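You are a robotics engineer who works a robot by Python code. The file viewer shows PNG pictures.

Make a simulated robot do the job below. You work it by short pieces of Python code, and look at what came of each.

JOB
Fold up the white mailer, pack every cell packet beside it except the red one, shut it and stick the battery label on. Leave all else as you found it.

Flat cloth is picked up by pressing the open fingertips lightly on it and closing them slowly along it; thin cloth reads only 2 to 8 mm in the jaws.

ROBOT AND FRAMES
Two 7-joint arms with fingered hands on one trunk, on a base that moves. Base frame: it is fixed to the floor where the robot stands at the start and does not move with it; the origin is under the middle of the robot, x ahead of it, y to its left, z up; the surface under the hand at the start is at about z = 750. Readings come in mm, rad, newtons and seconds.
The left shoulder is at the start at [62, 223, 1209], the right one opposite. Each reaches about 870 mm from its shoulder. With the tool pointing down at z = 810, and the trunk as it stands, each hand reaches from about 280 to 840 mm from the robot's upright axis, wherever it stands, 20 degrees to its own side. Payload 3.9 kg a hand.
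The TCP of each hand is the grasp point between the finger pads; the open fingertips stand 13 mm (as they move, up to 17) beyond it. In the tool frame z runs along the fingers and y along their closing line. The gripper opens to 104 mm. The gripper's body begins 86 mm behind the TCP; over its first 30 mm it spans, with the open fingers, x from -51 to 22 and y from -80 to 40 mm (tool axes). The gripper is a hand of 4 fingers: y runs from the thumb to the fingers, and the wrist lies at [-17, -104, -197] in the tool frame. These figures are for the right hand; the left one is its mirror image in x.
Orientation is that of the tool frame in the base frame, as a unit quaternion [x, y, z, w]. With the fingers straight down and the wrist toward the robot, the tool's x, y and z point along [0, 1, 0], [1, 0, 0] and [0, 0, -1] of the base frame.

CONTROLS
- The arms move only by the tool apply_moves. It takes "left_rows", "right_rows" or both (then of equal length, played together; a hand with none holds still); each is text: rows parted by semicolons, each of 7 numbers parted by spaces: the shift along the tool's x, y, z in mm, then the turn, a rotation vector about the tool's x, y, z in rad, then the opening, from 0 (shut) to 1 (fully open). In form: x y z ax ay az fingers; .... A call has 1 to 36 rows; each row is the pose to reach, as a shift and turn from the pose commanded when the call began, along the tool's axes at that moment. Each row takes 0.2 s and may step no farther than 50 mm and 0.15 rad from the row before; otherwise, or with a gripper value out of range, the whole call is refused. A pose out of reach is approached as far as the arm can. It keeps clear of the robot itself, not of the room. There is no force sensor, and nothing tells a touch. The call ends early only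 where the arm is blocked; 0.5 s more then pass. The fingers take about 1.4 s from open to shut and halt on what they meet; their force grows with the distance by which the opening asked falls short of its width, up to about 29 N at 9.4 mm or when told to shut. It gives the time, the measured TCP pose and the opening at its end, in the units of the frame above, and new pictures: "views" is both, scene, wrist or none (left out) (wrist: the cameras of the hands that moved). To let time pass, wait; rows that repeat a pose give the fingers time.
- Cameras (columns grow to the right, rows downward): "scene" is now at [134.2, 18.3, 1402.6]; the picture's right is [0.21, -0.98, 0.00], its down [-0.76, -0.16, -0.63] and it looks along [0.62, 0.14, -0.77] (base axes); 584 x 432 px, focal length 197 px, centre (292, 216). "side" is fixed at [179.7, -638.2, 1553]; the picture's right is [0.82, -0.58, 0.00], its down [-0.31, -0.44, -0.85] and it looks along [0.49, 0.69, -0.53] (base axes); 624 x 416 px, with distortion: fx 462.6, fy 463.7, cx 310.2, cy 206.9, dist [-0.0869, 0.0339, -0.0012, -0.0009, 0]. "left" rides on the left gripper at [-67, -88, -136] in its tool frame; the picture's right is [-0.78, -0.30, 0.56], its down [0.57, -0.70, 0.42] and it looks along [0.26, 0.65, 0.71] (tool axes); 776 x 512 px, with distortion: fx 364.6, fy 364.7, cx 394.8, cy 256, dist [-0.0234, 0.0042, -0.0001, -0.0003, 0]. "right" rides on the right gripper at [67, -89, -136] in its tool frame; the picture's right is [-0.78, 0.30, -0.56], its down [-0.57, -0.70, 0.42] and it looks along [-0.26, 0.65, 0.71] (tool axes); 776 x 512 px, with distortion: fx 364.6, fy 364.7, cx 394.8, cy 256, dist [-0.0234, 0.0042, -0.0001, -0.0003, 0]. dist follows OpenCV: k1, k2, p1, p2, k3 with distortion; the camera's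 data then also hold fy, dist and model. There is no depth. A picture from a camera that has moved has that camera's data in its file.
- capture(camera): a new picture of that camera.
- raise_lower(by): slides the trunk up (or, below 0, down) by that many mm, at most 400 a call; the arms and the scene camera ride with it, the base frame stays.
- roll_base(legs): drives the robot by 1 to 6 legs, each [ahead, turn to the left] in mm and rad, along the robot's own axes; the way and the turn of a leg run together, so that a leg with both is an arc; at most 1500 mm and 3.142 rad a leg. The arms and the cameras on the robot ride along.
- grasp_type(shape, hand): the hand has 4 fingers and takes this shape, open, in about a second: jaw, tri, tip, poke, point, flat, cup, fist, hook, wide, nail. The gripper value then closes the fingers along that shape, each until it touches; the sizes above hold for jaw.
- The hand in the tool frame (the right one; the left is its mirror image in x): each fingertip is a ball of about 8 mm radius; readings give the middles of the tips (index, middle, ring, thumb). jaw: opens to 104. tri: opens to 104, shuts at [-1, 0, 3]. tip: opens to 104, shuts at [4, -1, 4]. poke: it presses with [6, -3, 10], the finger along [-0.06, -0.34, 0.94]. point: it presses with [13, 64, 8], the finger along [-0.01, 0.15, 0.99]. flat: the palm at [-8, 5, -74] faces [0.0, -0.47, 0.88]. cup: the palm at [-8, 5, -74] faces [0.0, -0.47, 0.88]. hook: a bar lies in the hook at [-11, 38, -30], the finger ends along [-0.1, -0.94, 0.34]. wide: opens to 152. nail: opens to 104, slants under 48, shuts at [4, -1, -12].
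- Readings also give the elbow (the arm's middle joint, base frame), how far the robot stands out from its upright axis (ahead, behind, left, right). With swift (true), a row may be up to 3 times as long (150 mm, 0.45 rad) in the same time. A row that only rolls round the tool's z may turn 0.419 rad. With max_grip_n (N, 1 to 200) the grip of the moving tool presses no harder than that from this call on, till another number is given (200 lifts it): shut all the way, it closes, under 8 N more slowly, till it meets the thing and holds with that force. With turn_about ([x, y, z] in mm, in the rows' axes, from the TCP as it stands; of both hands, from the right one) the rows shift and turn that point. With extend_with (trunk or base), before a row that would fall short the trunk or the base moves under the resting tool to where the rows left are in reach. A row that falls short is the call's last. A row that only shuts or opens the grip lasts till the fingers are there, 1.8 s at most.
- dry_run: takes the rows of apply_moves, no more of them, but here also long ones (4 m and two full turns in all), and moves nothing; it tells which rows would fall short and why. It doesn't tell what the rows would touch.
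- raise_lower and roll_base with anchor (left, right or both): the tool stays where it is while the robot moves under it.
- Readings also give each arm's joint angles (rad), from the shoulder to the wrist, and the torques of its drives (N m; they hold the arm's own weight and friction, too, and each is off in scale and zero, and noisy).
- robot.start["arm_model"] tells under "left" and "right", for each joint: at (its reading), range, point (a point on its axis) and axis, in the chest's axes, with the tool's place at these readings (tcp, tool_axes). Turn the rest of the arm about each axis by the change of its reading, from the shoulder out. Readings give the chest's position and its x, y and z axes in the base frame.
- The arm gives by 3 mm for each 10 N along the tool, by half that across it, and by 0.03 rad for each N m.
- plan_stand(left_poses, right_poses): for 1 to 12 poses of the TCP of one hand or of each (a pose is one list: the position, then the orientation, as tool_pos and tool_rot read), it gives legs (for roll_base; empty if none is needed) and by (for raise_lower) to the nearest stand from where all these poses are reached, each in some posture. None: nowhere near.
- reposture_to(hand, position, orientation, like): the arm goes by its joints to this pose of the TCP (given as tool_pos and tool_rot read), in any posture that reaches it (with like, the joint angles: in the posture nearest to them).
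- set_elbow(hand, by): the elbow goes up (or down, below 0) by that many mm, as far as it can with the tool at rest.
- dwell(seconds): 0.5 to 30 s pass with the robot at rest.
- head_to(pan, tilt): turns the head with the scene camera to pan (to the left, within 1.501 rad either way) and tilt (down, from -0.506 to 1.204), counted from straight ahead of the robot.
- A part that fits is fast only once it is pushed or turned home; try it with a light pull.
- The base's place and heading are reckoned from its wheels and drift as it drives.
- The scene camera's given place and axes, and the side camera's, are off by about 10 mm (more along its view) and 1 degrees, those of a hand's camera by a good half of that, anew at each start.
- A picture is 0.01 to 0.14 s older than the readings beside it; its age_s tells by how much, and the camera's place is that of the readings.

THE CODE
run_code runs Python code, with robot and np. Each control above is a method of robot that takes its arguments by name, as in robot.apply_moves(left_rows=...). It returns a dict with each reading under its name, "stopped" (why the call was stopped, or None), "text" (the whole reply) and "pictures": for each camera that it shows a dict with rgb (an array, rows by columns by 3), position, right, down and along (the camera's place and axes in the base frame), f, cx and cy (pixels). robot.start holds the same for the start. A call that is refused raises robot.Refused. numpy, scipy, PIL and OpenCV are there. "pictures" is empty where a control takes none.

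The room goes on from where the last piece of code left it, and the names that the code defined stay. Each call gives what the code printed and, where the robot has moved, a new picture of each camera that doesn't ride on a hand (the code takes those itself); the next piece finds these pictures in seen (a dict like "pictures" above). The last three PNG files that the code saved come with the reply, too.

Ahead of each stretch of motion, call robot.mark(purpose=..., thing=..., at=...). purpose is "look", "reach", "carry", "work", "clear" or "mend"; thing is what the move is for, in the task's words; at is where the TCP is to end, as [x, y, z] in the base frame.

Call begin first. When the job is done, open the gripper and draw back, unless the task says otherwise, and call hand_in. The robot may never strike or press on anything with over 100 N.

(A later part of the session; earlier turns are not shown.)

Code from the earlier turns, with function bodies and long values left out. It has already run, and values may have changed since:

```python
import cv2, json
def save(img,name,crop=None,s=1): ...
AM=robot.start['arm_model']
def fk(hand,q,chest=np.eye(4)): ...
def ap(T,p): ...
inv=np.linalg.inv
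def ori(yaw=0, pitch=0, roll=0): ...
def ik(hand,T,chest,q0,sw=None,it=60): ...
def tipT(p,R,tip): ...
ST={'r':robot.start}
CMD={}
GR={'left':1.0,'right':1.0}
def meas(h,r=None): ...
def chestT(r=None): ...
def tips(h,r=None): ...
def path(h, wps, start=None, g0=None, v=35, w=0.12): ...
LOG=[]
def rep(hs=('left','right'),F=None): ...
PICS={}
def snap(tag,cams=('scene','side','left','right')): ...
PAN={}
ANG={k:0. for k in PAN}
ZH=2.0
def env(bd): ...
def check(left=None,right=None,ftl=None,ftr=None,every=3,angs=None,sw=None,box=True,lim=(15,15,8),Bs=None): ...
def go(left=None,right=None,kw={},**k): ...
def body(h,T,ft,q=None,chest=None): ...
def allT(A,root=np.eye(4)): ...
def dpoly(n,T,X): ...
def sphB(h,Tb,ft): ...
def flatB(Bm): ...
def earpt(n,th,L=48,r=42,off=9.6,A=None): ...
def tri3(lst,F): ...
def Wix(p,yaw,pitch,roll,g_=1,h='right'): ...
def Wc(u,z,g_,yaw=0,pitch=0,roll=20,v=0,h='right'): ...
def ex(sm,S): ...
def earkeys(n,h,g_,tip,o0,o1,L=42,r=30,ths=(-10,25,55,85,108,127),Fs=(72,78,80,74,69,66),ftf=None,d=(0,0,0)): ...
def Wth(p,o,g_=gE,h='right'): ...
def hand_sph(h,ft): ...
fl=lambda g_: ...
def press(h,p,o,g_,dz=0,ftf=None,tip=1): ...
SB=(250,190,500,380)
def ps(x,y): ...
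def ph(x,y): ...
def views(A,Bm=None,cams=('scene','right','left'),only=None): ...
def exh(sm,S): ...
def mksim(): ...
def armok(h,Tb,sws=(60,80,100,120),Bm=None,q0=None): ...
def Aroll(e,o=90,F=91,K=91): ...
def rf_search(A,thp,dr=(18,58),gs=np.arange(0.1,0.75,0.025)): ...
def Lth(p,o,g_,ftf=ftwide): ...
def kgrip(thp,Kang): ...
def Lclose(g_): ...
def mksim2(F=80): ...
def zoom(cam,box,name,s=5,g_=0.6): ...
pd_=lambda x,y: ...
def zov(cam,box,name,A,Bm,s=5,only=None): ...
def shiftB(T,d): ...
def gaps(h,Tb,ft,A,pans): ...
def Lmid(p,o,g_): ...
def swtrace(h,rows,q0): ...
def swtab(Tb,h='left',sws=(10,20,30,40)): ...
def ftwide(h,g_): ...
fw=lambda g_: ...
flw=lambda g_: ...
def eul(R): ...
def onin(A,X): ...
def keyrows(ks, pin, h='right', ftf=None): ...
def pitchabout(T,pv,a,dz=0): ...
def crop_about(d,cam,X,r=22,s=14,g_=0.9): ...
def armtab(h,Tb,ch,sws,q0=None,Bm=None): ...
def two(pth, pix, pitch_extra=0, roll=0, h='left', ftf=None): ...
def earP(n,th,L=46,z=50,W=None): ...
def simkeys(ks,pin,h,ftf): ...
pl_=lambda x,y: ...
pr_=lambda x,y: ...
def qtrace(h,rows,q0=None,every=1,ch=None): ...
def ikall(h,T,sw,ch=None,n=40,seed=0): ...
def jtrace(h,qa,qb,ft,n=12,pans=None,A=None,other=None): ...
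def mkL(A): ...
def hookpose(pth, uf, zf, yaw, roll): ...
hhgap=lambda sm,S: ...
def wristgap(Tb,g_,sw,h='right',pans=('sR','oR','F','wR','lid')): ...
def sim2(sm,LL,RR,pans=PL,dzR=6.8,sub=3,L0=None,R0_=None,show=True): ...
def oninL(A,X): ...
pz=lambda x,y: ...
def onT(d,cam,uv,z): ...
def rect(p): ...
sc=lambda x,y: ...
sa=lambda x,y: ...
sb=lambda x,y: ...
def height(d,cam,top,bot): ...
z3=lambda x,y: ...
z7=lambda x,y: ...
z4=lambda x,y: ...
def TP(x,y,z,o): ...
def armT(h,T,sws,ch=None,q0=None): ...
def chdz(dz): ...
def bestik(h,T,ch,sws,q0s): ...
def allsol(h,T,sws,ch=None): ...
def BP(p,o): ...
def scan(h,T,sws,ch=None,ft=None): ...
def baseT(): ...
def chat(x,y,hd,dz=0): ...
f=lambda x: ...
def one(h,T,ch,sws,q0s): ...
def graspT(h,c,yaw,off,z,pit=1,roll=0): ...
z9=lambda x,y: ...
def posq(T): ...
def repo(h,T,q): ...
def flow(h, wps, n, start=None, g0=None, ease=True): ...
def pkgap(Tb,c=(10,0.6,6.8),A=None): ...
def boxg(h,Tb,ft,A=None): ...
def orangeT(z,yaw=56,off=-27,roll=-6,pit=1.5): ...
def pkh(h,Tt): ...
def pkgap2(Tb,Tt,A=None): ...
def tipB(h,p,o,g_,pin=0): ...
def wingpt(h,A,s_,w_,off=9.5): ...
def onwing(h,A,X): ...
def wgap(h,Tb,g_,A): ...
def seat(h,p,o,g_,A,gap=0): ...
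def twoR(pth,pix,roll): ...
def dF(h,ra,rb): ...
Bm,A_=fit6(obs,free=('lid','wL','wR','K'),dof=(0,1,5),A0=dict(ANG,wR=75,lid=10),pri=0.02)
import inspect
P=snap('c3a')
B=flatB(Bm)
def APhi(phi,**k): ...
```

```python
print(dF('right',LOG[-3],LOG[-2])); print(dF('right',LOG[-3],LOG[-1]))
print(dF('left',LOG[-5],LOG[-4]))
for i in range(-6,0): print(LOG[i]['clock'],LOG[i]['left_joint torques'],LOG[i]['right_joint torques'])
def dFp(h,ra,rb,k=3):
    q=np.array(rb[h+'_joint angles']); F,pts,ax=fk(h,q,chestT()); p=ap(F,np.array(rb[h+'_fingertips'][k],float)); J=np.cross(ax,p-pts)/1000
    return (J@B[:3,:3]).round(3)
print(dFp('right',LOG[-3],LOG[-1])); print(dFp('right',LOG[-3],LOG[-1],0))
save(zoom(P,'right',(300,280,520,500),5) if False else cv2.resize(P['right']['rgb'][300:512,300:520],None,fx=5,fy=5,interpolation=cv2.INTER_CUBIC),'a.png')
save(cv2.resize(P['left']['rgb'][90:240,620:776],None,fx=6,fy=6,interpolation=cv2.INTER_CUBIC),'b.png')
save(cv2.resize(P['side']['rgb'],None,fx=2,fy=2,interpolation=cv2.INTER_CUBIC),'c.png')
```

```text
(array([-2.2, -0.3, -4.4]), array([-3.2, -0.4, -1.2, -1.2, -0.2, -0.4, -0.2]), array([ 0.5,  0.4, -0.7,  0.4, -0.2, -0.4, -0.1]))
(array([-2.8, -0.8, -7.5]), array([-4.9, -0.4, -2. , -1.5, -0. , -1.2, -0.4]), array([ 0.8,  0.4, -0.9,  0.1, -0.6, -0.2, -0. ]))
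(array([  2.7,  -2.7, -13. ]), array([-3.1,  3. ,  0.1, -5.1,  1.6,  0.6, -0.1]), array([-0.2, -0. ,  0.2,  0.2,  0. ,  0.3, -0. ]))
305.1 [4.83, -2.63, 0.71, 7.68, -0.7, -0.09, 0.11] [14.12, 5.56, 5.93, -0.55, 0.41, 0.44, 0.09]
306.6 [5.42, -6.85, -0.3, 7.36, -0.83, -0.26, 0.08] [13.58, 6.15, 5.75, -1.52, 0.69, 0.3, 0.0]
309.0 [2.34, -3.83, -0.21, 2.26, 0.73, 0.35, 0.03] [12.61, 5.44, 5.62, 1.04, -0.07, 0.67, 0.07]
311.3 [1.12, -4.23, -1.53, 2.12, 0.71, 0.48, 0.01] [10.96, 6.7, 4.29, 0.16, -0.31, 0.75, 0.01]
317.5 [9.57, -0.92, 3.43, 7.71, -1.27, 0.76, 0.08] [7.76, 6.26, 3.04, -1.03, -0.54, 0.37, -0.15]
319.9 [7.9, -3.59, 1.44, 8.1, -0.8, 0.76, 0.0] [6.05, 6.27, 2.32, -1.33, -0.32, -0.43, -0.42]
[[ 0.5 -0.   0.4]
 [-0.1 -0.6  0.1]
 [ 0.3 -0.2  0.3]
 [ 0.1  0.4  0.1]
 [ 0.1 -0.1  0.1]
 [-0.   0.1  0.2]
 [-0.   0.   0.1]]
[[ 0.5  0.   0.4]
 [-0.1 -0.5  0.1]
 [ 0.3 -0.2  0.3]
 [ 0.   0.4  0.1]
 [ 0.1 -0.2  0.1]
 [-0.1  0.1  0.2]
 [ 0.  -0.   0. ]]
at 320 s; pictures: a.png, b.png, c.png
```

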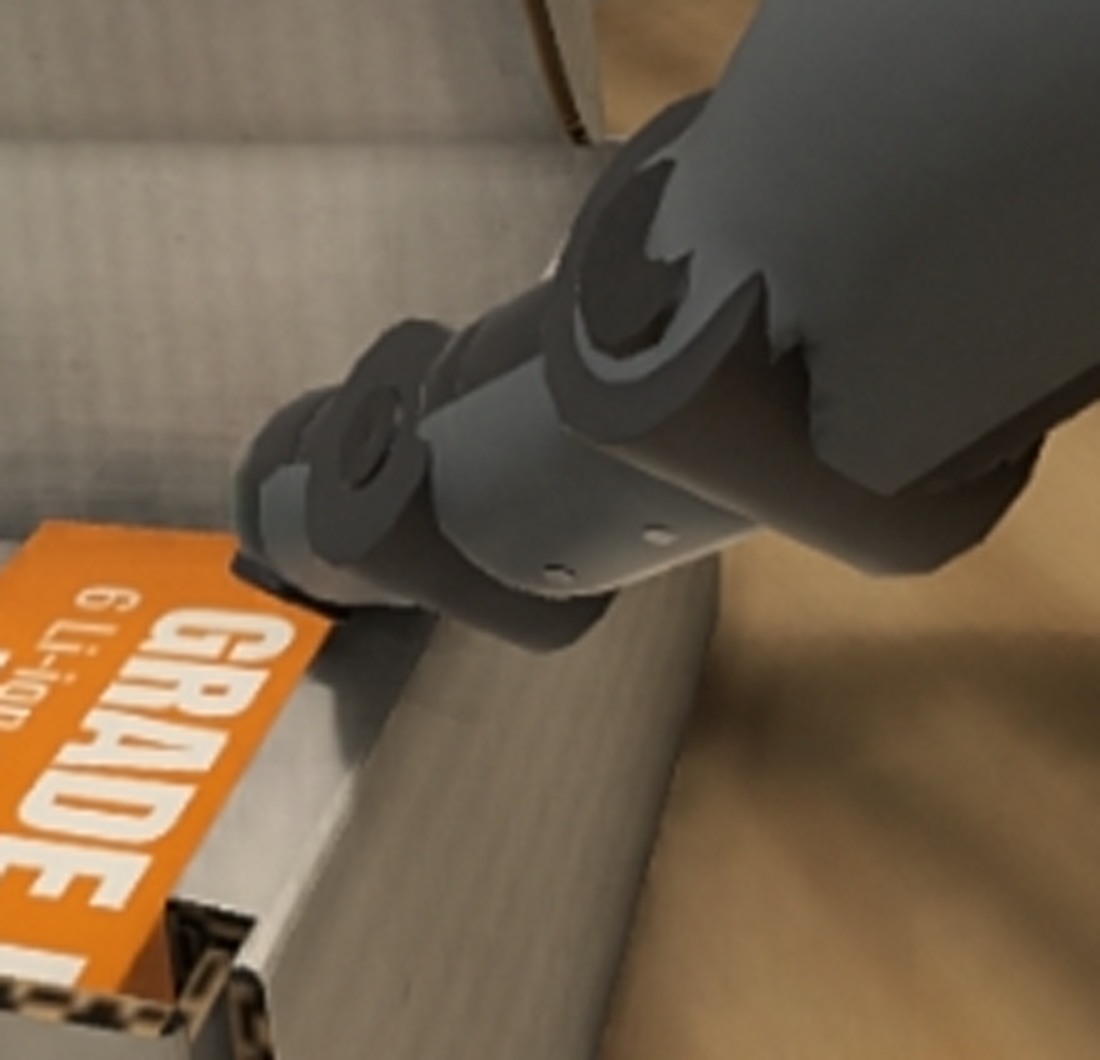

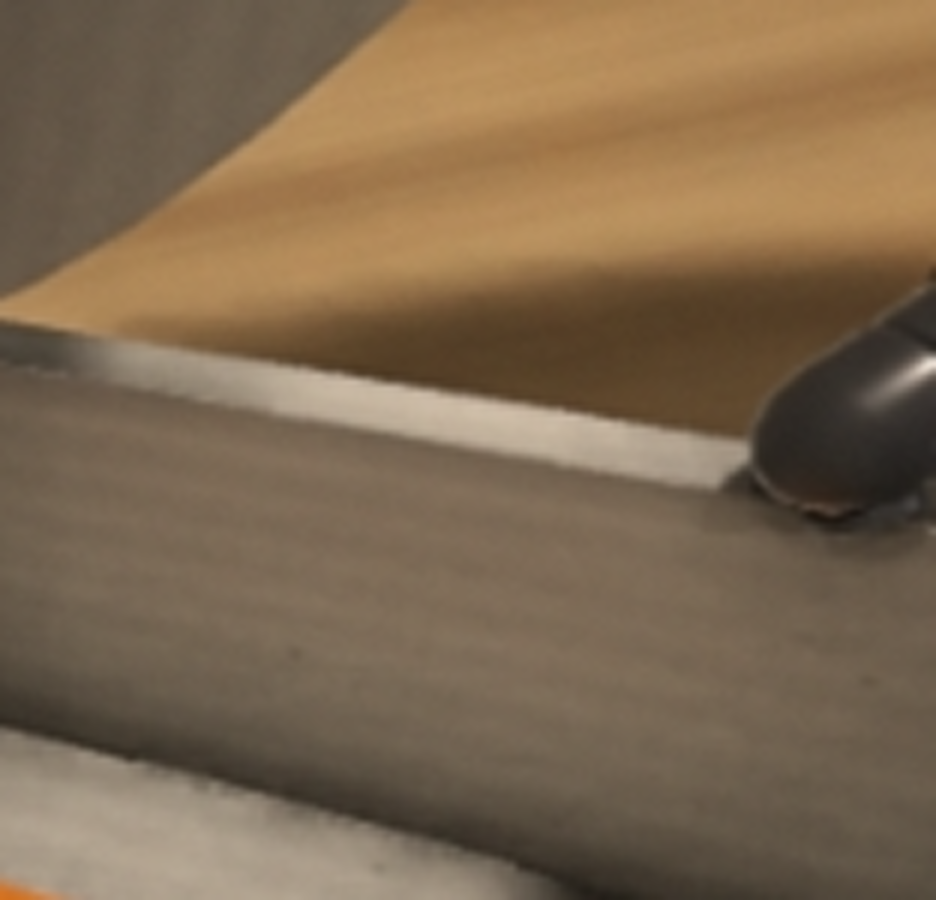

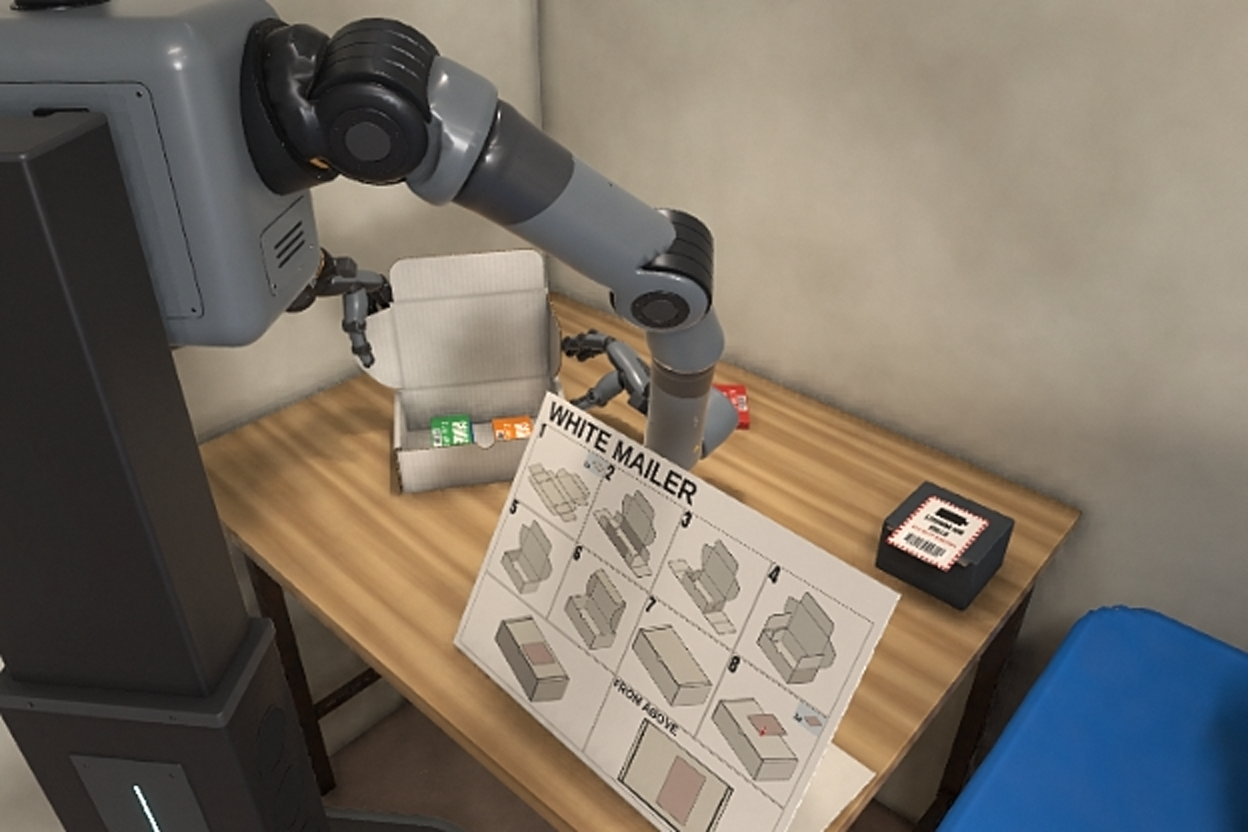

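```python
ks=list(PICS)[-12:]
for k in ks:
    r=PICS[k]['r']; print(k,r['clock'],[c for c in PICS[k] if c!='r'],'Lidx',ap(inv(B),tips('left',r))[0].round(0),'Lth',ap(inv(B),tips('left',r))[3].round(0),'Ridx',ap(inv(B),tips('right',r))[0].round(0))
ims=[]
for k in ks[-9:]:
    if 'scene' in PICS[k]:
        x0,y0,x1,y1=SB; im=cv2.resize(PICS[k]['scene']['rgb'][y0+25:y1-50,x0+20:x1-40],None,fx=2.6,fy=2.6,interpolation=cv2.INTER_CUBIC).copy()
        cv2.putText(im,k+' %.0f'%PICS[k]['r']['clock'],(5,20),0,0.7,(255,0,0),2); ims.append(im)
while len(ims)%3: ims.append(ims[0]*0)
save(np.vstack([np.hstack(ims[i:i+3]) for i in range(0,len(ims),3)]),'a.png')
```

```text
d11 291.9 ['scene', 'side', 'left', 'right'] Lidx [ 25. -13. 134.] Lth [ 21.  66. 130.] Ridx [  -1. -145.  119.]
d12 295.6 ['scene', 'side', 'left', 'right'] Lidx [ 94. 114. 223.] Lth [ 23. 153. 219.] Ridx [ 21. -55.  13.]
e1 300.1 ['scene', 'side', 'left', 'right'] Lidx [144. 108. 172.] Lth [ 74. 147. 168.] Ridx [ 110. -208.  171.]
e2 301.8 ['scene', 'side', 'left', 'right'] Lidx [144. 108. 171.] Lth [ 73. 146. 167.] Ridx [  78. -164.  170.]
e3 303.5 ['scene', 'side', 'left', 'right'] Lidx [128. 157. 167.] Lth [ 72. 188. 119.] Ridx [  83. -180.  167.]
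e4 305.1 ['scene', 'side', 'left', 'right'] Lidx [ 90. 136. 165.] Lth [ 34. 167. 117.] Ridx [  61. -157.  171.]
e5 306.6 ['scene', 'side', 'left', 'right'] Lidx [ 94.  85. 142.] Lth [ 35. 107.  92.] Ridx [  62. -176.  156.]
e6 309.0 ['scene', 'side', 'left', 'right'] Lidx [ 97.  78. 132.] Lth [ 41. 101.  83.] Ridx [  34. -118.  155.]
e7 311.3 ['scene', 'side', 'left', 'right'] Lidx [ 98.  78. 133.] Lth [ 43. 101.  83.] Ridx [  39. -122.  159.]
e8 317.5 ['scene', 'side', 'left', 'right'] Lidx [137. 131. 165.] Lth [ 71. 177. 161.] Ridx [  37. -121.  143.]
e9 319.9 ['scene', 'side', 'left', 'right'] Lidx [ 74.  98. 167.] Lth [  9. 143. 162.] Ridx [  41. -120.  140.]
c3a 319.9 ['scene', 'side', 'left', 'right'] Lidx [ 74.  98. 167.] Lth [  9. 143. 162.] Ridx [  41. -120.  140.]
at 320 s; pictures: a.png
```

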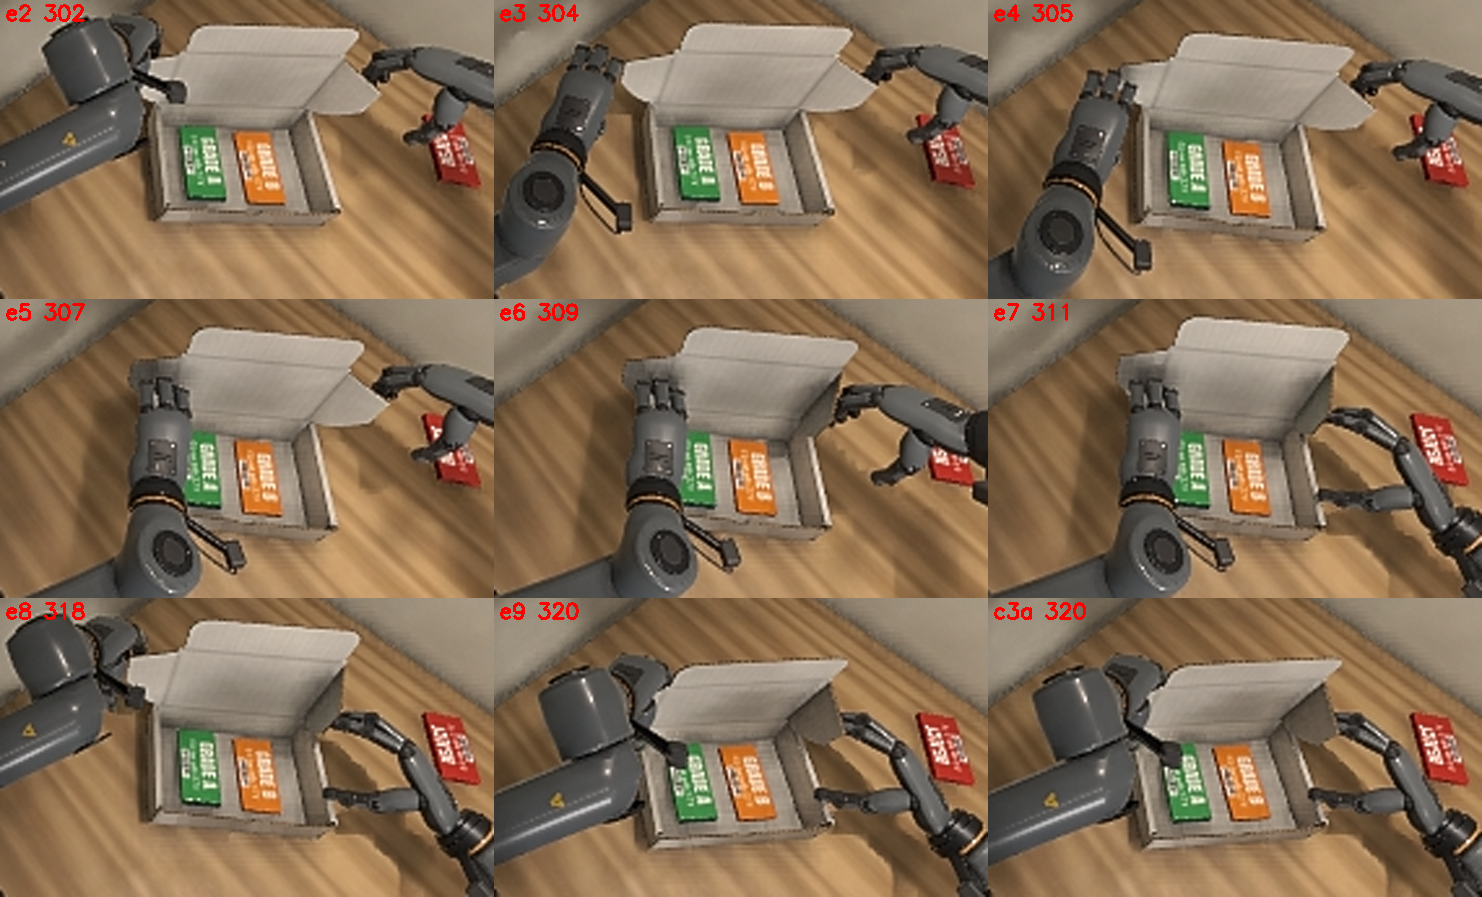

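```python
ch=chestT(); qR=np.array(ST['r']['right_joint angles'])
for vth in (-34,):
  for zi in (88,100,112):
    for roll in (5,15,25):
        o,g_=twoR((vth,-115,83),(40,-118,zi),roll)
        T=tipB('right',(vth,-115,83),o,g_,3); Tb=inv(B)@T
        out=[]
        for sw in (100,110,120,130):
            q,e=ik('right',T,ch,qR,sw); bd=body('right',T,ftwide('right',g_),q,ch)
            out.append((sw,round(e),tuple(np.round(env(bd))),round(q[5],2),round(q[6],2)))
        print(zi,roll,np.round(o),round(g_,2),boxg('right',Tb,ftwide('right',g_),APhi(8,wR=88)),out)
```

```text
88 5 [-10.   4.   5.] 0.37 ('wR', (-6.7, 43)) [(100, 0, (np.float64(71.0), np.float64(272.0), np.float64(74.0)), np.float64(-0.35), np.float64(1.71)), (110, 203, (np.float64(149.0), np.float64(272.0), np.float64(74.0)), np.float64(0.45), np.float64(-2.07)), (120, 147, (np.float64(148.0), np.float64(272.0), np.float64(74.0)), np.float64(0.39), np.float64(-1.75)), (130, 82, (np.float64(141.0), np.float64(272.0), np.float64(74.0)), np.float64(0.4), np.float64(-1.37))]
88 15 [-9.  3. 15.] 0.37 ('sR', (-1.3, 39)) [(100, 0, (np.float64(82.0), np.float64(267.0), np.float64(73.0)), np.float64(-0.13), np.float64(1.66)), (110, 522, (np.float64(165.0), np.float64(194.0), np.float64(73.0)), np.float64(0.04), np.float64(-3.0)), (120, 504, (np.float64(165.0), np.float64(218.0), np.float64(73.0)), np.float64(0.1), np.float64(-3.0)), (130, 107, (np.float64(165.0), np.float64(267.0), np.float64(73.0)), np.float64(0.13), np.float64(-1.43))]
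88 25 [-9.  2. 25.] 0.37 ('sR', (-1.3, 39)) [(100, 0, (np.float64(88.0), np.float64(263.0), np.float64(66.0)), np.float64(-0.15), np.float64(0.59)), (110, 3, (np.float64(94.0), np.float64(263.0), np.float64(66.0)), np.float64(0.06), np.float64(1.46)), (120, 12, (np.float64(155.0), np.float64(263.0), np.float64(66.0)), np.float64(0.01), np.float64(-0.47)), (130, 0, (np.float64(152.0), np.float64(263.0), np.float64(66.0)), np.float64(0.08), np.float64(-0.3))]
100 5 [-9. 14.  5.] 0.39 ('wR', (-6.9, 44)) [(100, 136, (np.float64(116.0), np.float64(276.0), np.float64(74.0)), np.float64(0.34), np.float64(-2.08)), (110, 58, (np.float64(107.0), np.float64(276.0), np.float64(74.0)), np.float64(0.37), np.float64(-1.63)), (120, 6, (np.float64(99.0), np.float64(276.0), np.float64(74.0)), np.float64(0.45), np.float64(-1.28)), (130, 0, (np.float64(100.0), np.float64(276.0), np.float64(74.0)), np.float64(0.54), np.float64(-1.01))]
100 15 [-7. 13. 15.] 0.39 ('sR', (-1.3, 39)) [(100, 312, (np.float64(145.0), np.float64(269.0), np.float64(74.0)), np.float64(0.04), np.float64(-2.61)), (110, 182, (np.float64(145.0), np.float64(270.0), np.float64(74.0)), np.float64(0.06), np.float64(-2.04)), (120, 0, (np.float64(120.0), np.float64(270.0), np.float64(74.0)), np.float64(0.21), np.float64(-1.1)), (130, 0, (np.float64(127.0), np.float64(270.0), np.float64(74.0)), np.float64(0.34), np.float64(-0.7))]
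100 25 [-5. 12. 25.] 0.39 ('sR', (-1.3, 39)) [(100, 3, (np.float64(59.0), np.float64(265.0), np.float64(74.0)), np.float64(0.09), np.float64(1.1)), (110, 2, (np.float64(129.0), np.float64(265.0), np.float64(74.0)), np.float64(-0.03), np.float64(-0.69)), (120, 0, (np.float64(110.0), np.float64(265.0), np.float64(74.0)), np.float64(0.16), np.float64(-0.14)), (130, 0, (np.float64(109.0), np.float64(265.0), np.float64(74.0)), np.float64(0.3), np.float64(0.01))]
112 5 [-8. 22.  5.] 0.41 ('wR', (-3.3, 1)) [(100, 0, (np.float64(81.0), np.float64(281.0), np.float64(74.0)), np.float64(0.35), np.float64(-1.5)), (110, 0, (np.float64(84.0), np.float64(281.0), np.float64(74.0)), np.float64(0.46), np.float64(-1.21)), (120, 0, (np.float64(86.0), np.float64(281.0), np.float64(74.0)), np.float64(0.57), np.float64(-1.0)), (130, 0, (np.float64(88.0), np.float64(281.0), np.float64(74.0)), np.float64(0.68), np.float64(-0.83))]
112 15 [-4. 21. 15.] 0.41 ('sR', (-1.3, 39)) [(100, 12, (np.float64(106.0), np.float64(274.0), np.float64(74.0)), np.float64(0.05), np.float64(-1.55)), (110, 0, (np.float64(98.0), np.float64(274.0), np.float64(74.0)), np.float64(0.23), np.float64(-0.89)), (120, 0, (np.float64(94.0), np.float64(274.0), np.float64(74.0)), np.float64(0.38), np.float64(-0.63)), (130, 0, (np.float64(93.0), np.float64(274.0), np.float64(74.0)), np.float64(0.51), np.float64(-0.47))]
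112 25 [-0. 21. 25.] 0.41 ('sR', (-1.3, 39)) [(100, 0, (np.float64(55.0), np.float64(268.0), np.float64(74.0)), np.float64(0.17), np.float64(0.32)), (110, 0, (np.float64(71.0), np.float64(268.0), np.float64(74.0)), np.float64(0.25), np.float64(0.14)), (120, 0, (np.float64(79.0), np.float64(268.0), np.float64(74.0)), np.float64(0.36), np.float64(0.1)), (130, 0, (np.float64(84.0), np.float64(268.0), np.float64(74.0)), np.float64(0.48), np.float64(0.1))]
at 320 s; pictures: none, as the robot has not moved
```

```python
def fam(pth,pix,rolls,sws=(110,120,130),A=None,q0=None):
    for roll in rolls:
        o,g_=twoR(pth,pix,roll); T=tipB('right',pth,o,g_,3); Tb=inv(B)@T; out=[]
        for sw in sws:
            q,e=ik('right',T,ch,qR if q0 is None else q0,sw); bd=body('right',T,ftwide('right',g_),q,ch)
            out.append('sw%d e%.0f card %d j5 %.1f j6 %.2f j7 %.2f'%(sw,e,env(bd)[0],q[4],q[5],q[6]))
        print(pix,np.round(o),round(g_,2),'Fz in tool',(Tb[:3,:3].T@[0,0,1]).round(2),boxg('right',Tb,ftwide('right',g_),A or APhi(8,wR=85)),' | '.join(out))
fam((-34,-114,83),(41,-120,140),(15,22,30,42))
fam((-34,-114,83),(46,-120,128),(15,22,30))
fam((-40,-114,83),(42,-120,122),(15,22,30))
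print(AM['right']['range'])
print((inv(B)@meas('right'))[:3,:3].T@np.array([2.8,0.8,7.5]))
```

```text
(41, -120, 140) [-1. 38. 15.] 0.51 Fz in tool [ 0.3  0.6 -0.8] ('iR', (-1.4, 39)) sw110 e0 card 34 j5 1.6 j6 0.57 j7 -0.32 | sw120 e0 card 40 j5 1.7 j6 0.69 j7 -0.30 | sw130 e0 card 44 j5 1.8 j6 0.82 j7 -0.27
(41, -120, 140) [ 4. 39. 22.] 0.51 Fz in tool [ 0.4  0.6 -0.7] ('iR', (-1.4, 39)) sw110 e0 card 37 j5 1.2 j6 0.58 j7 0.12 | sw120 e0 card 48 j5 1.4 j6 0.68 j7 0.07 | sw130 e0 card 55 j5 1.5 j6 0.79 j7 0.05
(41, -120, 140) [11. 41. 30.] 0.51 Fz in tool [ 0.5  0.6 -0.7] ('iR', (-1.4, 39)) sw110 e0 card 46 j5 0.9 j6 0.70 j7 0.59 | sw120 e0 card 60 j5 1.1 j6 0.77 j7 0.49 | sw130 e0 card 69 j5 1.2 j6 0.86 j7 0.43
(41, -120, 140) [25. 47. 42.] 0.51 Fz in tool [ 0.7  0.5 -0.5] ('iR', (-1.4, 39)) sw110 e0 card 62 j5 0.6 j6 1.03 j7 1.07 | sw120 e0 card 76 j5 0.8 j6 1.07 j7 0.99 | sw130 e0 card 88 j5 0.9 j6 1.12 j7 0.92
(46, -120, 128) [-4. 30. 15.] 0.49 Fz in tool [ 0.3  0.5 -0.8] ('iR', (-1.4, 39)) sw110 e0 card 62 j5 1.9 j6 0.41 j7 -0.53 | sw120 e0 card 64 j5 1.9 j6 0.54 j7 -0.44 | sw130 e0 card 67 j5 2.0 j6 0.67 j7 -0.37
(46, -120, 128) [ 1. 30. 22.] 0.49 Fz in tool [ 0.4  0.5 -0.8] ('iR', (-1.4, 39)) sw110 e0 card 55 j5 1.5 j6 0.40 j7 -0.02 | sw120 e0 card 63 j5 1.6 j6 0.52 j7 -0.04 | sw130 e0 card 67 j5 1.7 j6 0.64 j7 -0.03
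(46, -120, 128) [ 6. 31. 30.] 0.49 Fz in tool [ 0.5  0.5 -0.7] ('iR', (-1.4, 39)) sw110 e0 card 57 j5 1.0 j6 0.51 j7 0.55 | sw120 e0 card 69 j5 1.2 j6 0.59 j7 0.44 | sw130 e0 card 77 j5 1.3 j6 0.69 j7 0.38
(42, -120, 122) [-5. 26. 15.] 0.48 Fz in tool [ 0.3  0.4 -0.9] ('iR', (-1.4, 39)) sw110 e0 card 77 j5 2.1 j6 0.33 j7 -0.68 | sw120 e0 card 76 j5 2.1 j6 0.47 j7 -0.53 | sw130 e0 card 77 j5 2.1 j6 0.60 j7 -0.42
(42, -120, 122) [-1. 26. 22.] 0.48 Fz in tool [ 0.4  0.4 -0.8] ('iR', (-1.4, 39)) sw110 e0 card 64 j5 1.6 j6 0.31 j7 -0.12 | sw120 e0 card 69 j5 1.7 j6 0.43 j7 -0.11 | sw130 e0 card 73 j5 1.7 j6 0.56 j7 -0.07
(42, -120, 122) [ 3. 27. 30.] 0.48 Fz in tool [ 0.5  0.4 -0.8] ('iR', (-1.4, 39)) sw110 e0 card 60 j5 1.0 j6 0.42 j7 0.54 | sw120 e0 card 71 j5 1.2 j6 0.50 j7 0.43 | sw130 e0 card 79 j5 1.4 j6 0.60 j7 0.37
[[-1.15192, 2.96706], [-0.40143, 2.56563], [-2.56563, 2.56563], [0.03491, 2.51327], [-2.86234, 2.86234], [-2.00713, 2.00713], [-3.00197, 3.00197]]
[ 4.5  6.4 -1.7]
at 320 s; pictures: none, as the robot has not moved
```

```python
oL=(-26,3,-12); gW=0.42
Tb=inv(B)@CMD['left']; p0=ap(Tb,ftwide('left',gW))[0]; o0=eul(Tb[:3,:3])
st=[(-10,3,94),(12,6,91),(34,15,86),(52,24,82),(52,40,82),(49,58,83),(45,76,85),(41,92,87),(38,103,88)]
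ksL=[(p0,o0,gW,0)]
for w_,th,s_ in st[1:]:
    ksL.append((wingpt('left',APhi(8,wL=th),s_,w_,off=8.5),oL,gW,1))
for (w_,th,s_),k in zip(st,ksL):
    Tb=tipT(k[0],ori(*k[1]),ftwide('left',gW)[0]); A=APhi(8,wL=th)
    S=sphB('left',Tb,ftwide('left',gW)); Ts=allT(A); o={}
    for n in ('wL','lid','tuck'):
        d=dpoly(n,Ts[n],S[:,:3])[0]-S[:,3]-1.25; i=np.argsort(d)[:3]; o[n]=[(int(j),round(float(d[j]),1)) for j in i]
    print(w_,th,np.round(k[0],1),o)
TR1=shiftB(CMD['right'],(-3,-3,-10))
S=sphB('right',inv(B)@meas('right'),np.array(ST['r']['right_fingertips'],float)); print(S[30:40].round(1))
RL=keyrows(ksL,0,'left')
check(RL,[(TR1,GR['right'])],ftl=flw,ftr=fw,box=False,every=2,lim=(55,55,15))
```

```text
-10 3 [ 76.3  97.1 165.8] {'wL': [(9, 3.2), (8, 4.7), (7, 6.5)], 'lid': [(9, -2.5), (8, 0.2), (7, 2.8)], 'tuck': [(44, 6.7), (1, 8.1), (0, 8.9)]}
12 6 [ 77.  120.3 163.8] {'wL': [(9, -0.7), (8, 1.9), (7, 4.5)], 'lid': [(9, 5.5), (8, 6.9), (7, 8.6)], 'tuck': [(2, 22.5), (1, 24.8), (3, 26.6)]}
34 15 [ 70.  142.5 157.7] {'wL': [(9, -0.7), (8, 1.8), (7, 4.4)], 'lid': [(8, 25.6), (7, 25.7), (9, 25.8)], 'tuck': [(2, 39.7), (3, 41.0), (1, 43.4)]}
52 24 [ 57.9 158.5 152. ] {'wL': [(9, -0.8), (8, 1.7), (7, 4.1)], 'lid': [(6, 41.2), (5, 41.3), (4, 41.5)], 'tuck': [(3, 54.1), (2, 54.3), (4, 57.2)]}
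52 40 [ 44.5 152.8 150.1] {'wL': [(9, -0.8), (8, 1.3), (7, 3.2)], 'lid': [(3, 37.0), (4, 37.4), (5, 38.0)], 'tuck': [(3, 49.6), (2, 50.2), (4, 53.6)]}
49 58 [ 34.3 140.7 149.7] {'wL': [(9, -0.8), (8, 0.6), (7, 1.9)], 'lid': [(3, 28.8), (4, 30.2), (5, 31.7)], 'tuck': [(3, 41.6), (2, 42.0), (4, 46.6)]}
45 76 [ 29.5 126.6 151. ] {'wL': [(9, -0.7), (8, -0.3), (7, 0.2)], 'lid': [(3, 20.5), (4, 22.8), (5, 25.2)], 'tuck': [(2, 32.5), (3, 32.7), (1, 37.9)]}
41 92 [ 29.5 114.6 153. ] {'wL': [(6, -1.8), (5, -1.6), (4, -1.5)], 'lid': [(3, 13.8), (4, 16.8), (13, 17.1)], 'tuck': [(2, 23.7), (3, 25.1), (1, 28.9)]}
38 103 [ 31.7 107.2 154.4] {'wL': [(3, -4.8), (4, -4.3), (5, -3.9)], 'lid': [(13, 9.4), (3, 9.8), (14, 11.1)], 'tuck': [(2, 17.7), (3, 20.5), (1, 22.6)]}
[[ -59.2 -187.8  140.5   17. ]
 [ -57.7 -176.6  130.9   15.7]
 [ -56.2 -165.3  121.2   14.3]
 [ -54.8 -154.   111.5   13. ]
 [ -51.1 -145.6  105.7   12. ]
 [ -47.5 -137.2   99.9   11. ]
 [ -43.9 -128.9   94.1   10. ]
 [ -40.4 -122.7   90.3    9.5]
 [ -37.4 -117.3   87.     9. ]
 [ -34.4 -112.    83.7    8.5]]
 1 hh(253, iT, iT) | l e0 sw18 j6 -1.1 j7 0.9 env(297, 103, 144.6)  | r e0 sw117 j6 1.2 j7 1.1 env(63, 258, 54.8) 
 3 hh(260, iT, iT) | l e0 sw16 j6 -1.1 j7 1.0 env(287, 112, 137.0)  | r e0 sw117 j6 1.2 j7 1.1 env(63, 258, 54.8) 
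 5 hh(234, iT, iT) | l e0 sw12 j6 -1.1 j7 1.0 env(258, 126, 137.9)  | r e0 sw117 j6 1.2 j7 1.1 env(63, 258, 54.8) 
 7 hh(215, iT, iT) | l e0 sw11 j6 -1.1 j7 1.0 env(245, 131, 141.2)  | r e0 sw117 j6 1.2 j7 1.1 env(63, 258, 54.8)
at 320 s; pictures: none, as the robot has not moved
```

```python
oLs=[(-27,3,-12),(-25,3,-12),(-22,3,-13),(-19,3,-14),(-16,3,-15),(-13,3,-17),(-11,3,-18),(-10,3,-19)]
ksL=[(p0,o0,gW,0)]+[(wingpt('left',APhi(8,wL=th),s_,w_,off=8.5),o,gW,1) for (w_,th,s_),o in zip(st[1:],oLs)]
for (w_,th,s_),k in list(zip(st,ksL))[5:]:
    Tb=tipT(k[0],ori(*k[1]),ftwide('left',gW)[0]); A=APhi(8,wL=th); S=sphB('left',Tb,ftwide('left',gW)); d=dpoly('wL',allT(A)['wL'],S[:,:3])[0]-S[:,3]-1.25; i=np.argsort(d)[:3]; print(th,[(int(j),round(float(d[j]),1)) for j in i])
ks1=[ksL[0],ksL[1][:3]+(2,),ksL[2][:3]+(1,),ksL[3][:3]+(2,)]
RL=[(CMD['left'],gW)]*2+keyrows(ks1,0,'left')
RR=path('right',[(TR1,None,4)])
robot.mark(purpose='work',thing='left wing of the mailer lid (right thumb holds the box)',at=[float(x) for x in RL[-1][0][:3,3]])
r0=ST['r']
go(RL,RR,kw=dict(max_grip_n=200),ftl=flw,ftr=fw,box=False,every=0,lim=(55,55,15))
print(ST['r']['right_fingertips'],dF('right',LOG[[i for i,r in enumerate(LOG) if r.get('clock')==311.3][0]],ST['r']))
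P=snap('f1'); views(APhi(8,wL=24,wR=76),B)
```

```text
58 [(9, -0.8), (8, 1.1), (7, 3.0)]
76 [(9, -0.8), (8, 0.7), (7, 2.1)]
92 [(9, -0.8), (8, 0.0), (7, 0.8)]
103 [(9, -0.7), (8, -0.4), (7, -0.1)]
DRY 7 ['every row is in reach']
left wide w 65.9 tcp [ 24.9 182.1 153.1] err [-0.2 -0.7  1.5] 0.006 sw 15 clr 313 120 q [-0.087, 0.36, -0.908, 2.016, -0.269, -1.068, 0.998]
   tips [[58.9, 156.3, 153.0], [65.5, 176.7, 149.0], [74.5, 197.3, 146.2], [-13.2, 196.1, 148.4]]
right wide w 81.8 tcp [  -1.6 -126.9  100. ] err [ 1.3 -0.3  5.7] 0.016 sw 117 clr 67 541 q [0.342, 0.946, -1.417, 0.937, 0.675, 1.239, 1.091]
   tips [[37.3, -123.2, 134.5], [44.8, -137.4, 118.8], [52.4, -154.0, 104.6], [-34.7, -112.2, 83.0]]
[[11.0, 50.8, 4.1], [-11.4, 49.7, 3.7], [-34.3, 49.9, 0.8], [10.2, -38.4, 4.5]] (array([ -5.2,  -1.3, -11.7]), array([-7.6, -0.2, -3.7, -2.1, -0.5, -2.1, -0.7]), array([ 0.8,  0.3, -0.9, -0.1, -0.6, -0.1, -0. ]))
at 322 s; pictures: scene, side, a.png, b.png, c.png
```

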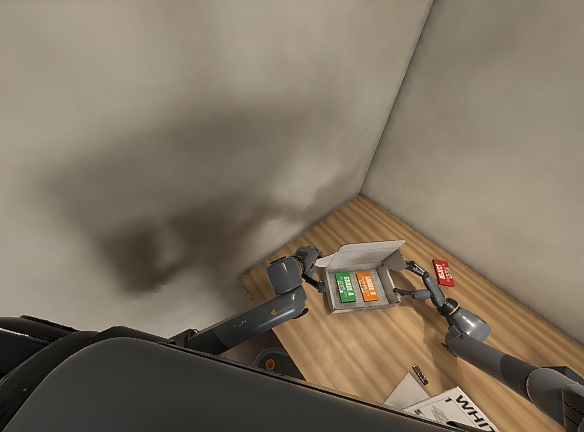

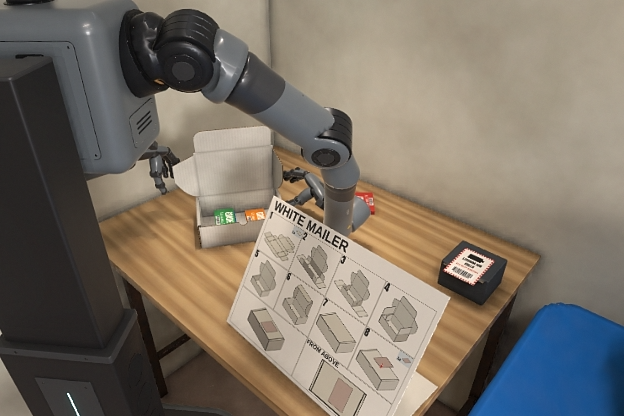

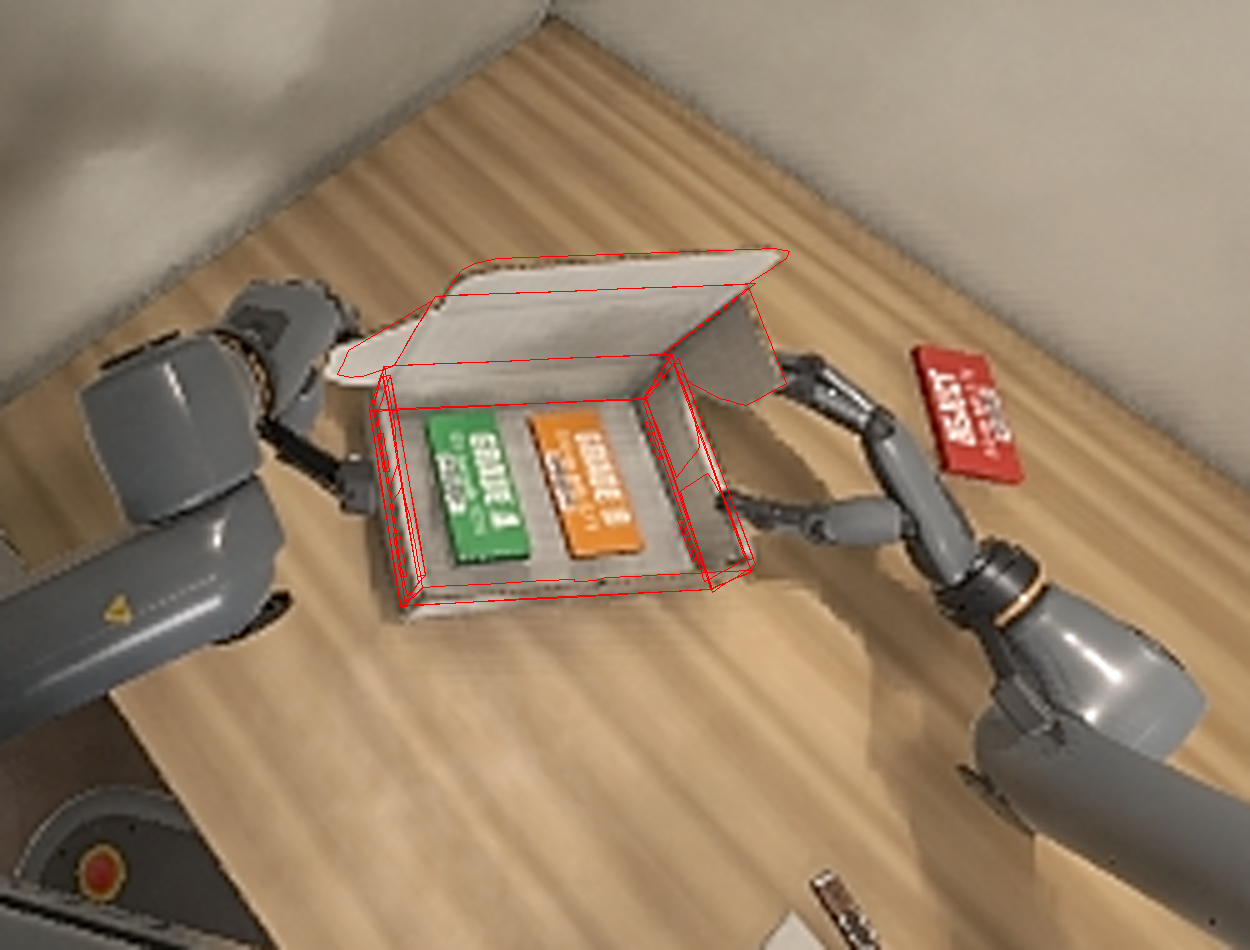

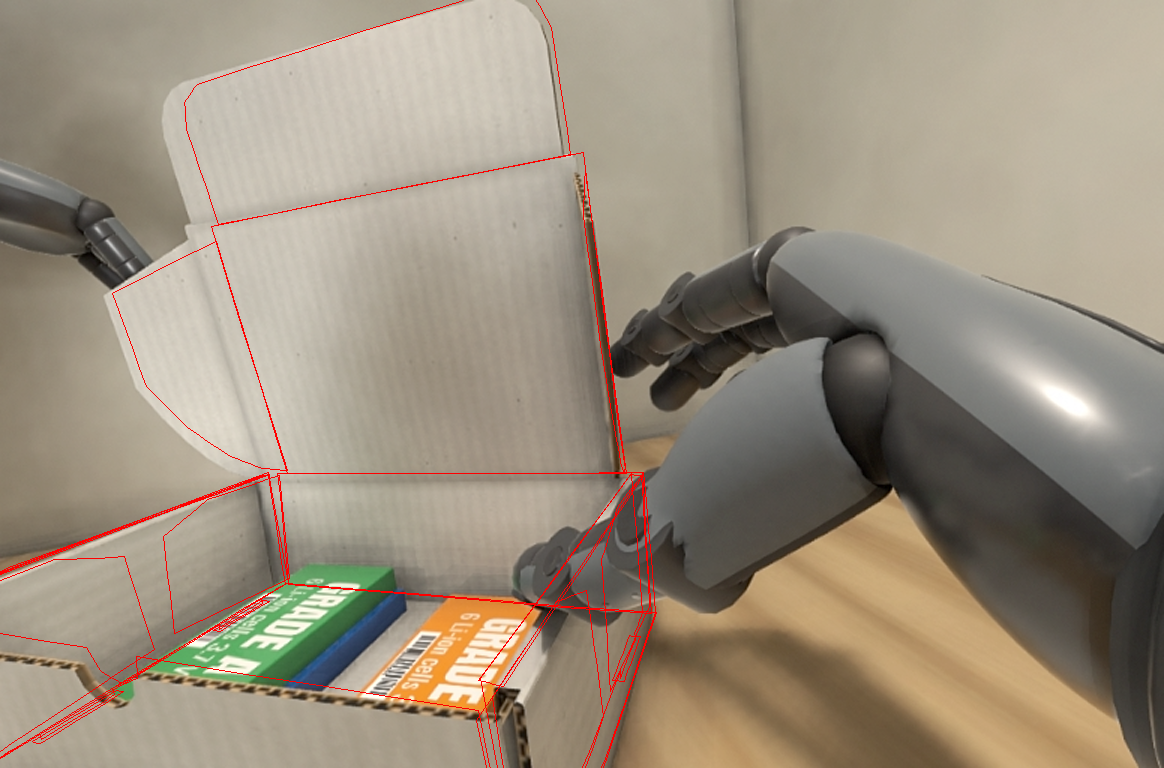

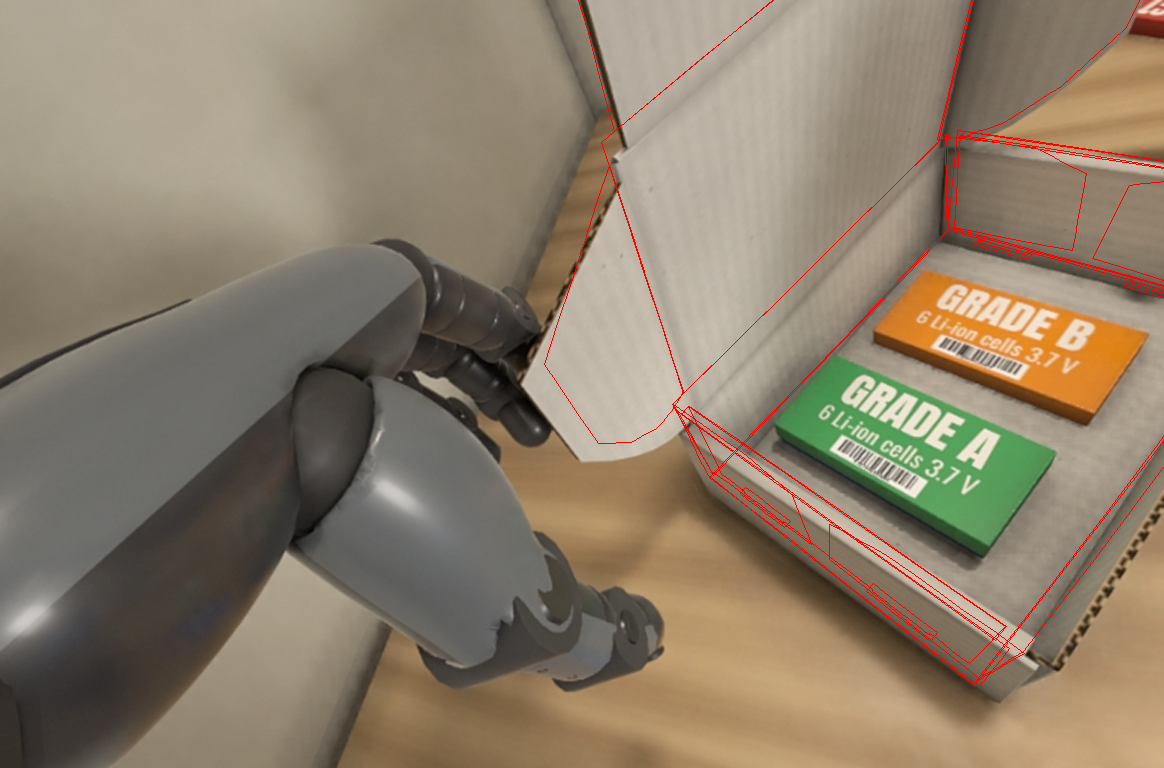

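```python
for n in ('wL','wR','lid','tuck','F','sL','K'): print(n,PAN[n][3].tolist() if hasattr(PAN[n][3],'tolist') else PAN[n][3])
def crop(d,cam,box,s,gam=0.8,grid=20):
    x0,y0,x1,y1=box; im=cv2.resize(d[cam]['rgb'][y0:y1,x0:x1],None,fx=s,fy=s,interpolation=cv2.INTER_CUBIC); im=np.clip(255*(im/255.)**gam,0,255).astype(np.uint8).copy()
    for x in range((x0//grid+1)*grid,x1,grid):
        X=int((x-x0+0.5)*s-0.5); cv2.line(im,(X,0),(X,8),(0,0,255),1); cv2.putText(im,str(x),(X-12,20),0,0.4,(0,0,255),1)
    for y in range((y0//grid+1)*grid,y1,grid):
        Y=int((y-y0+0.5)*s-0.5); cv2.line(im,(0,Y),(8,Y),(0,0,255),1); cv2.putText(im,str(y),(10,Y+4),0,0.4,(0,0,255),1)
    return im
save(cv2.resize(P['left']['rgb'],None,fx=2,fy=2,interpolation=cv2.INTER_CUBIC),'a.png')
save(cv2.resize(P['right']['rgb'],None,fx=2,fy=2,interpolation=cv2.INTER_CUBIC),'b.png')
```

```text
wL [[148.0, 107.5], [152.0, 121.0], [163.0, 137.0], [185.0, 155.0], [213.0, 169.0], [267.0, 169.0], [286.0, 107.5]]
wR [[148.0, -107.5], [152.0, -121.0], [163.0, -137.0], [185.0, -155.0], [213.0, -169.0], [267.0, -169.0], [286.0, -107.5]]
lid [[146.0, -107.5], [294.0, -107.5], [294.0, 107.5], [146.0, 107.5]]
tuck [[294.0, -102.0], [342.0, -102.0], [354.0, -97.0], [360.0, -85.0], [360.0, 85.0], [354.0, 97.0], [342.0, 102.0], [294.0, 102.0]]
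F [[-75.5, -115.5], [-146.5, -115.5], [-146.5, -10.5], [-139.0, -7.5], [-136.0, 0.0], [-139.0, 7.5], [-146.5, 10.5], [-146.5, 115.5], [-75.5, 115.5]]
sL [[-73.0, 190.0], [-73.0, 196.0], [73.0, 196.0], [73.0, 190.0]]
K [[75.5, -115.5], [146.0, -115.5], [146.0, 115.5], [75.5, 115.5]]
at 322 s; pictures: a.png, b.png
```

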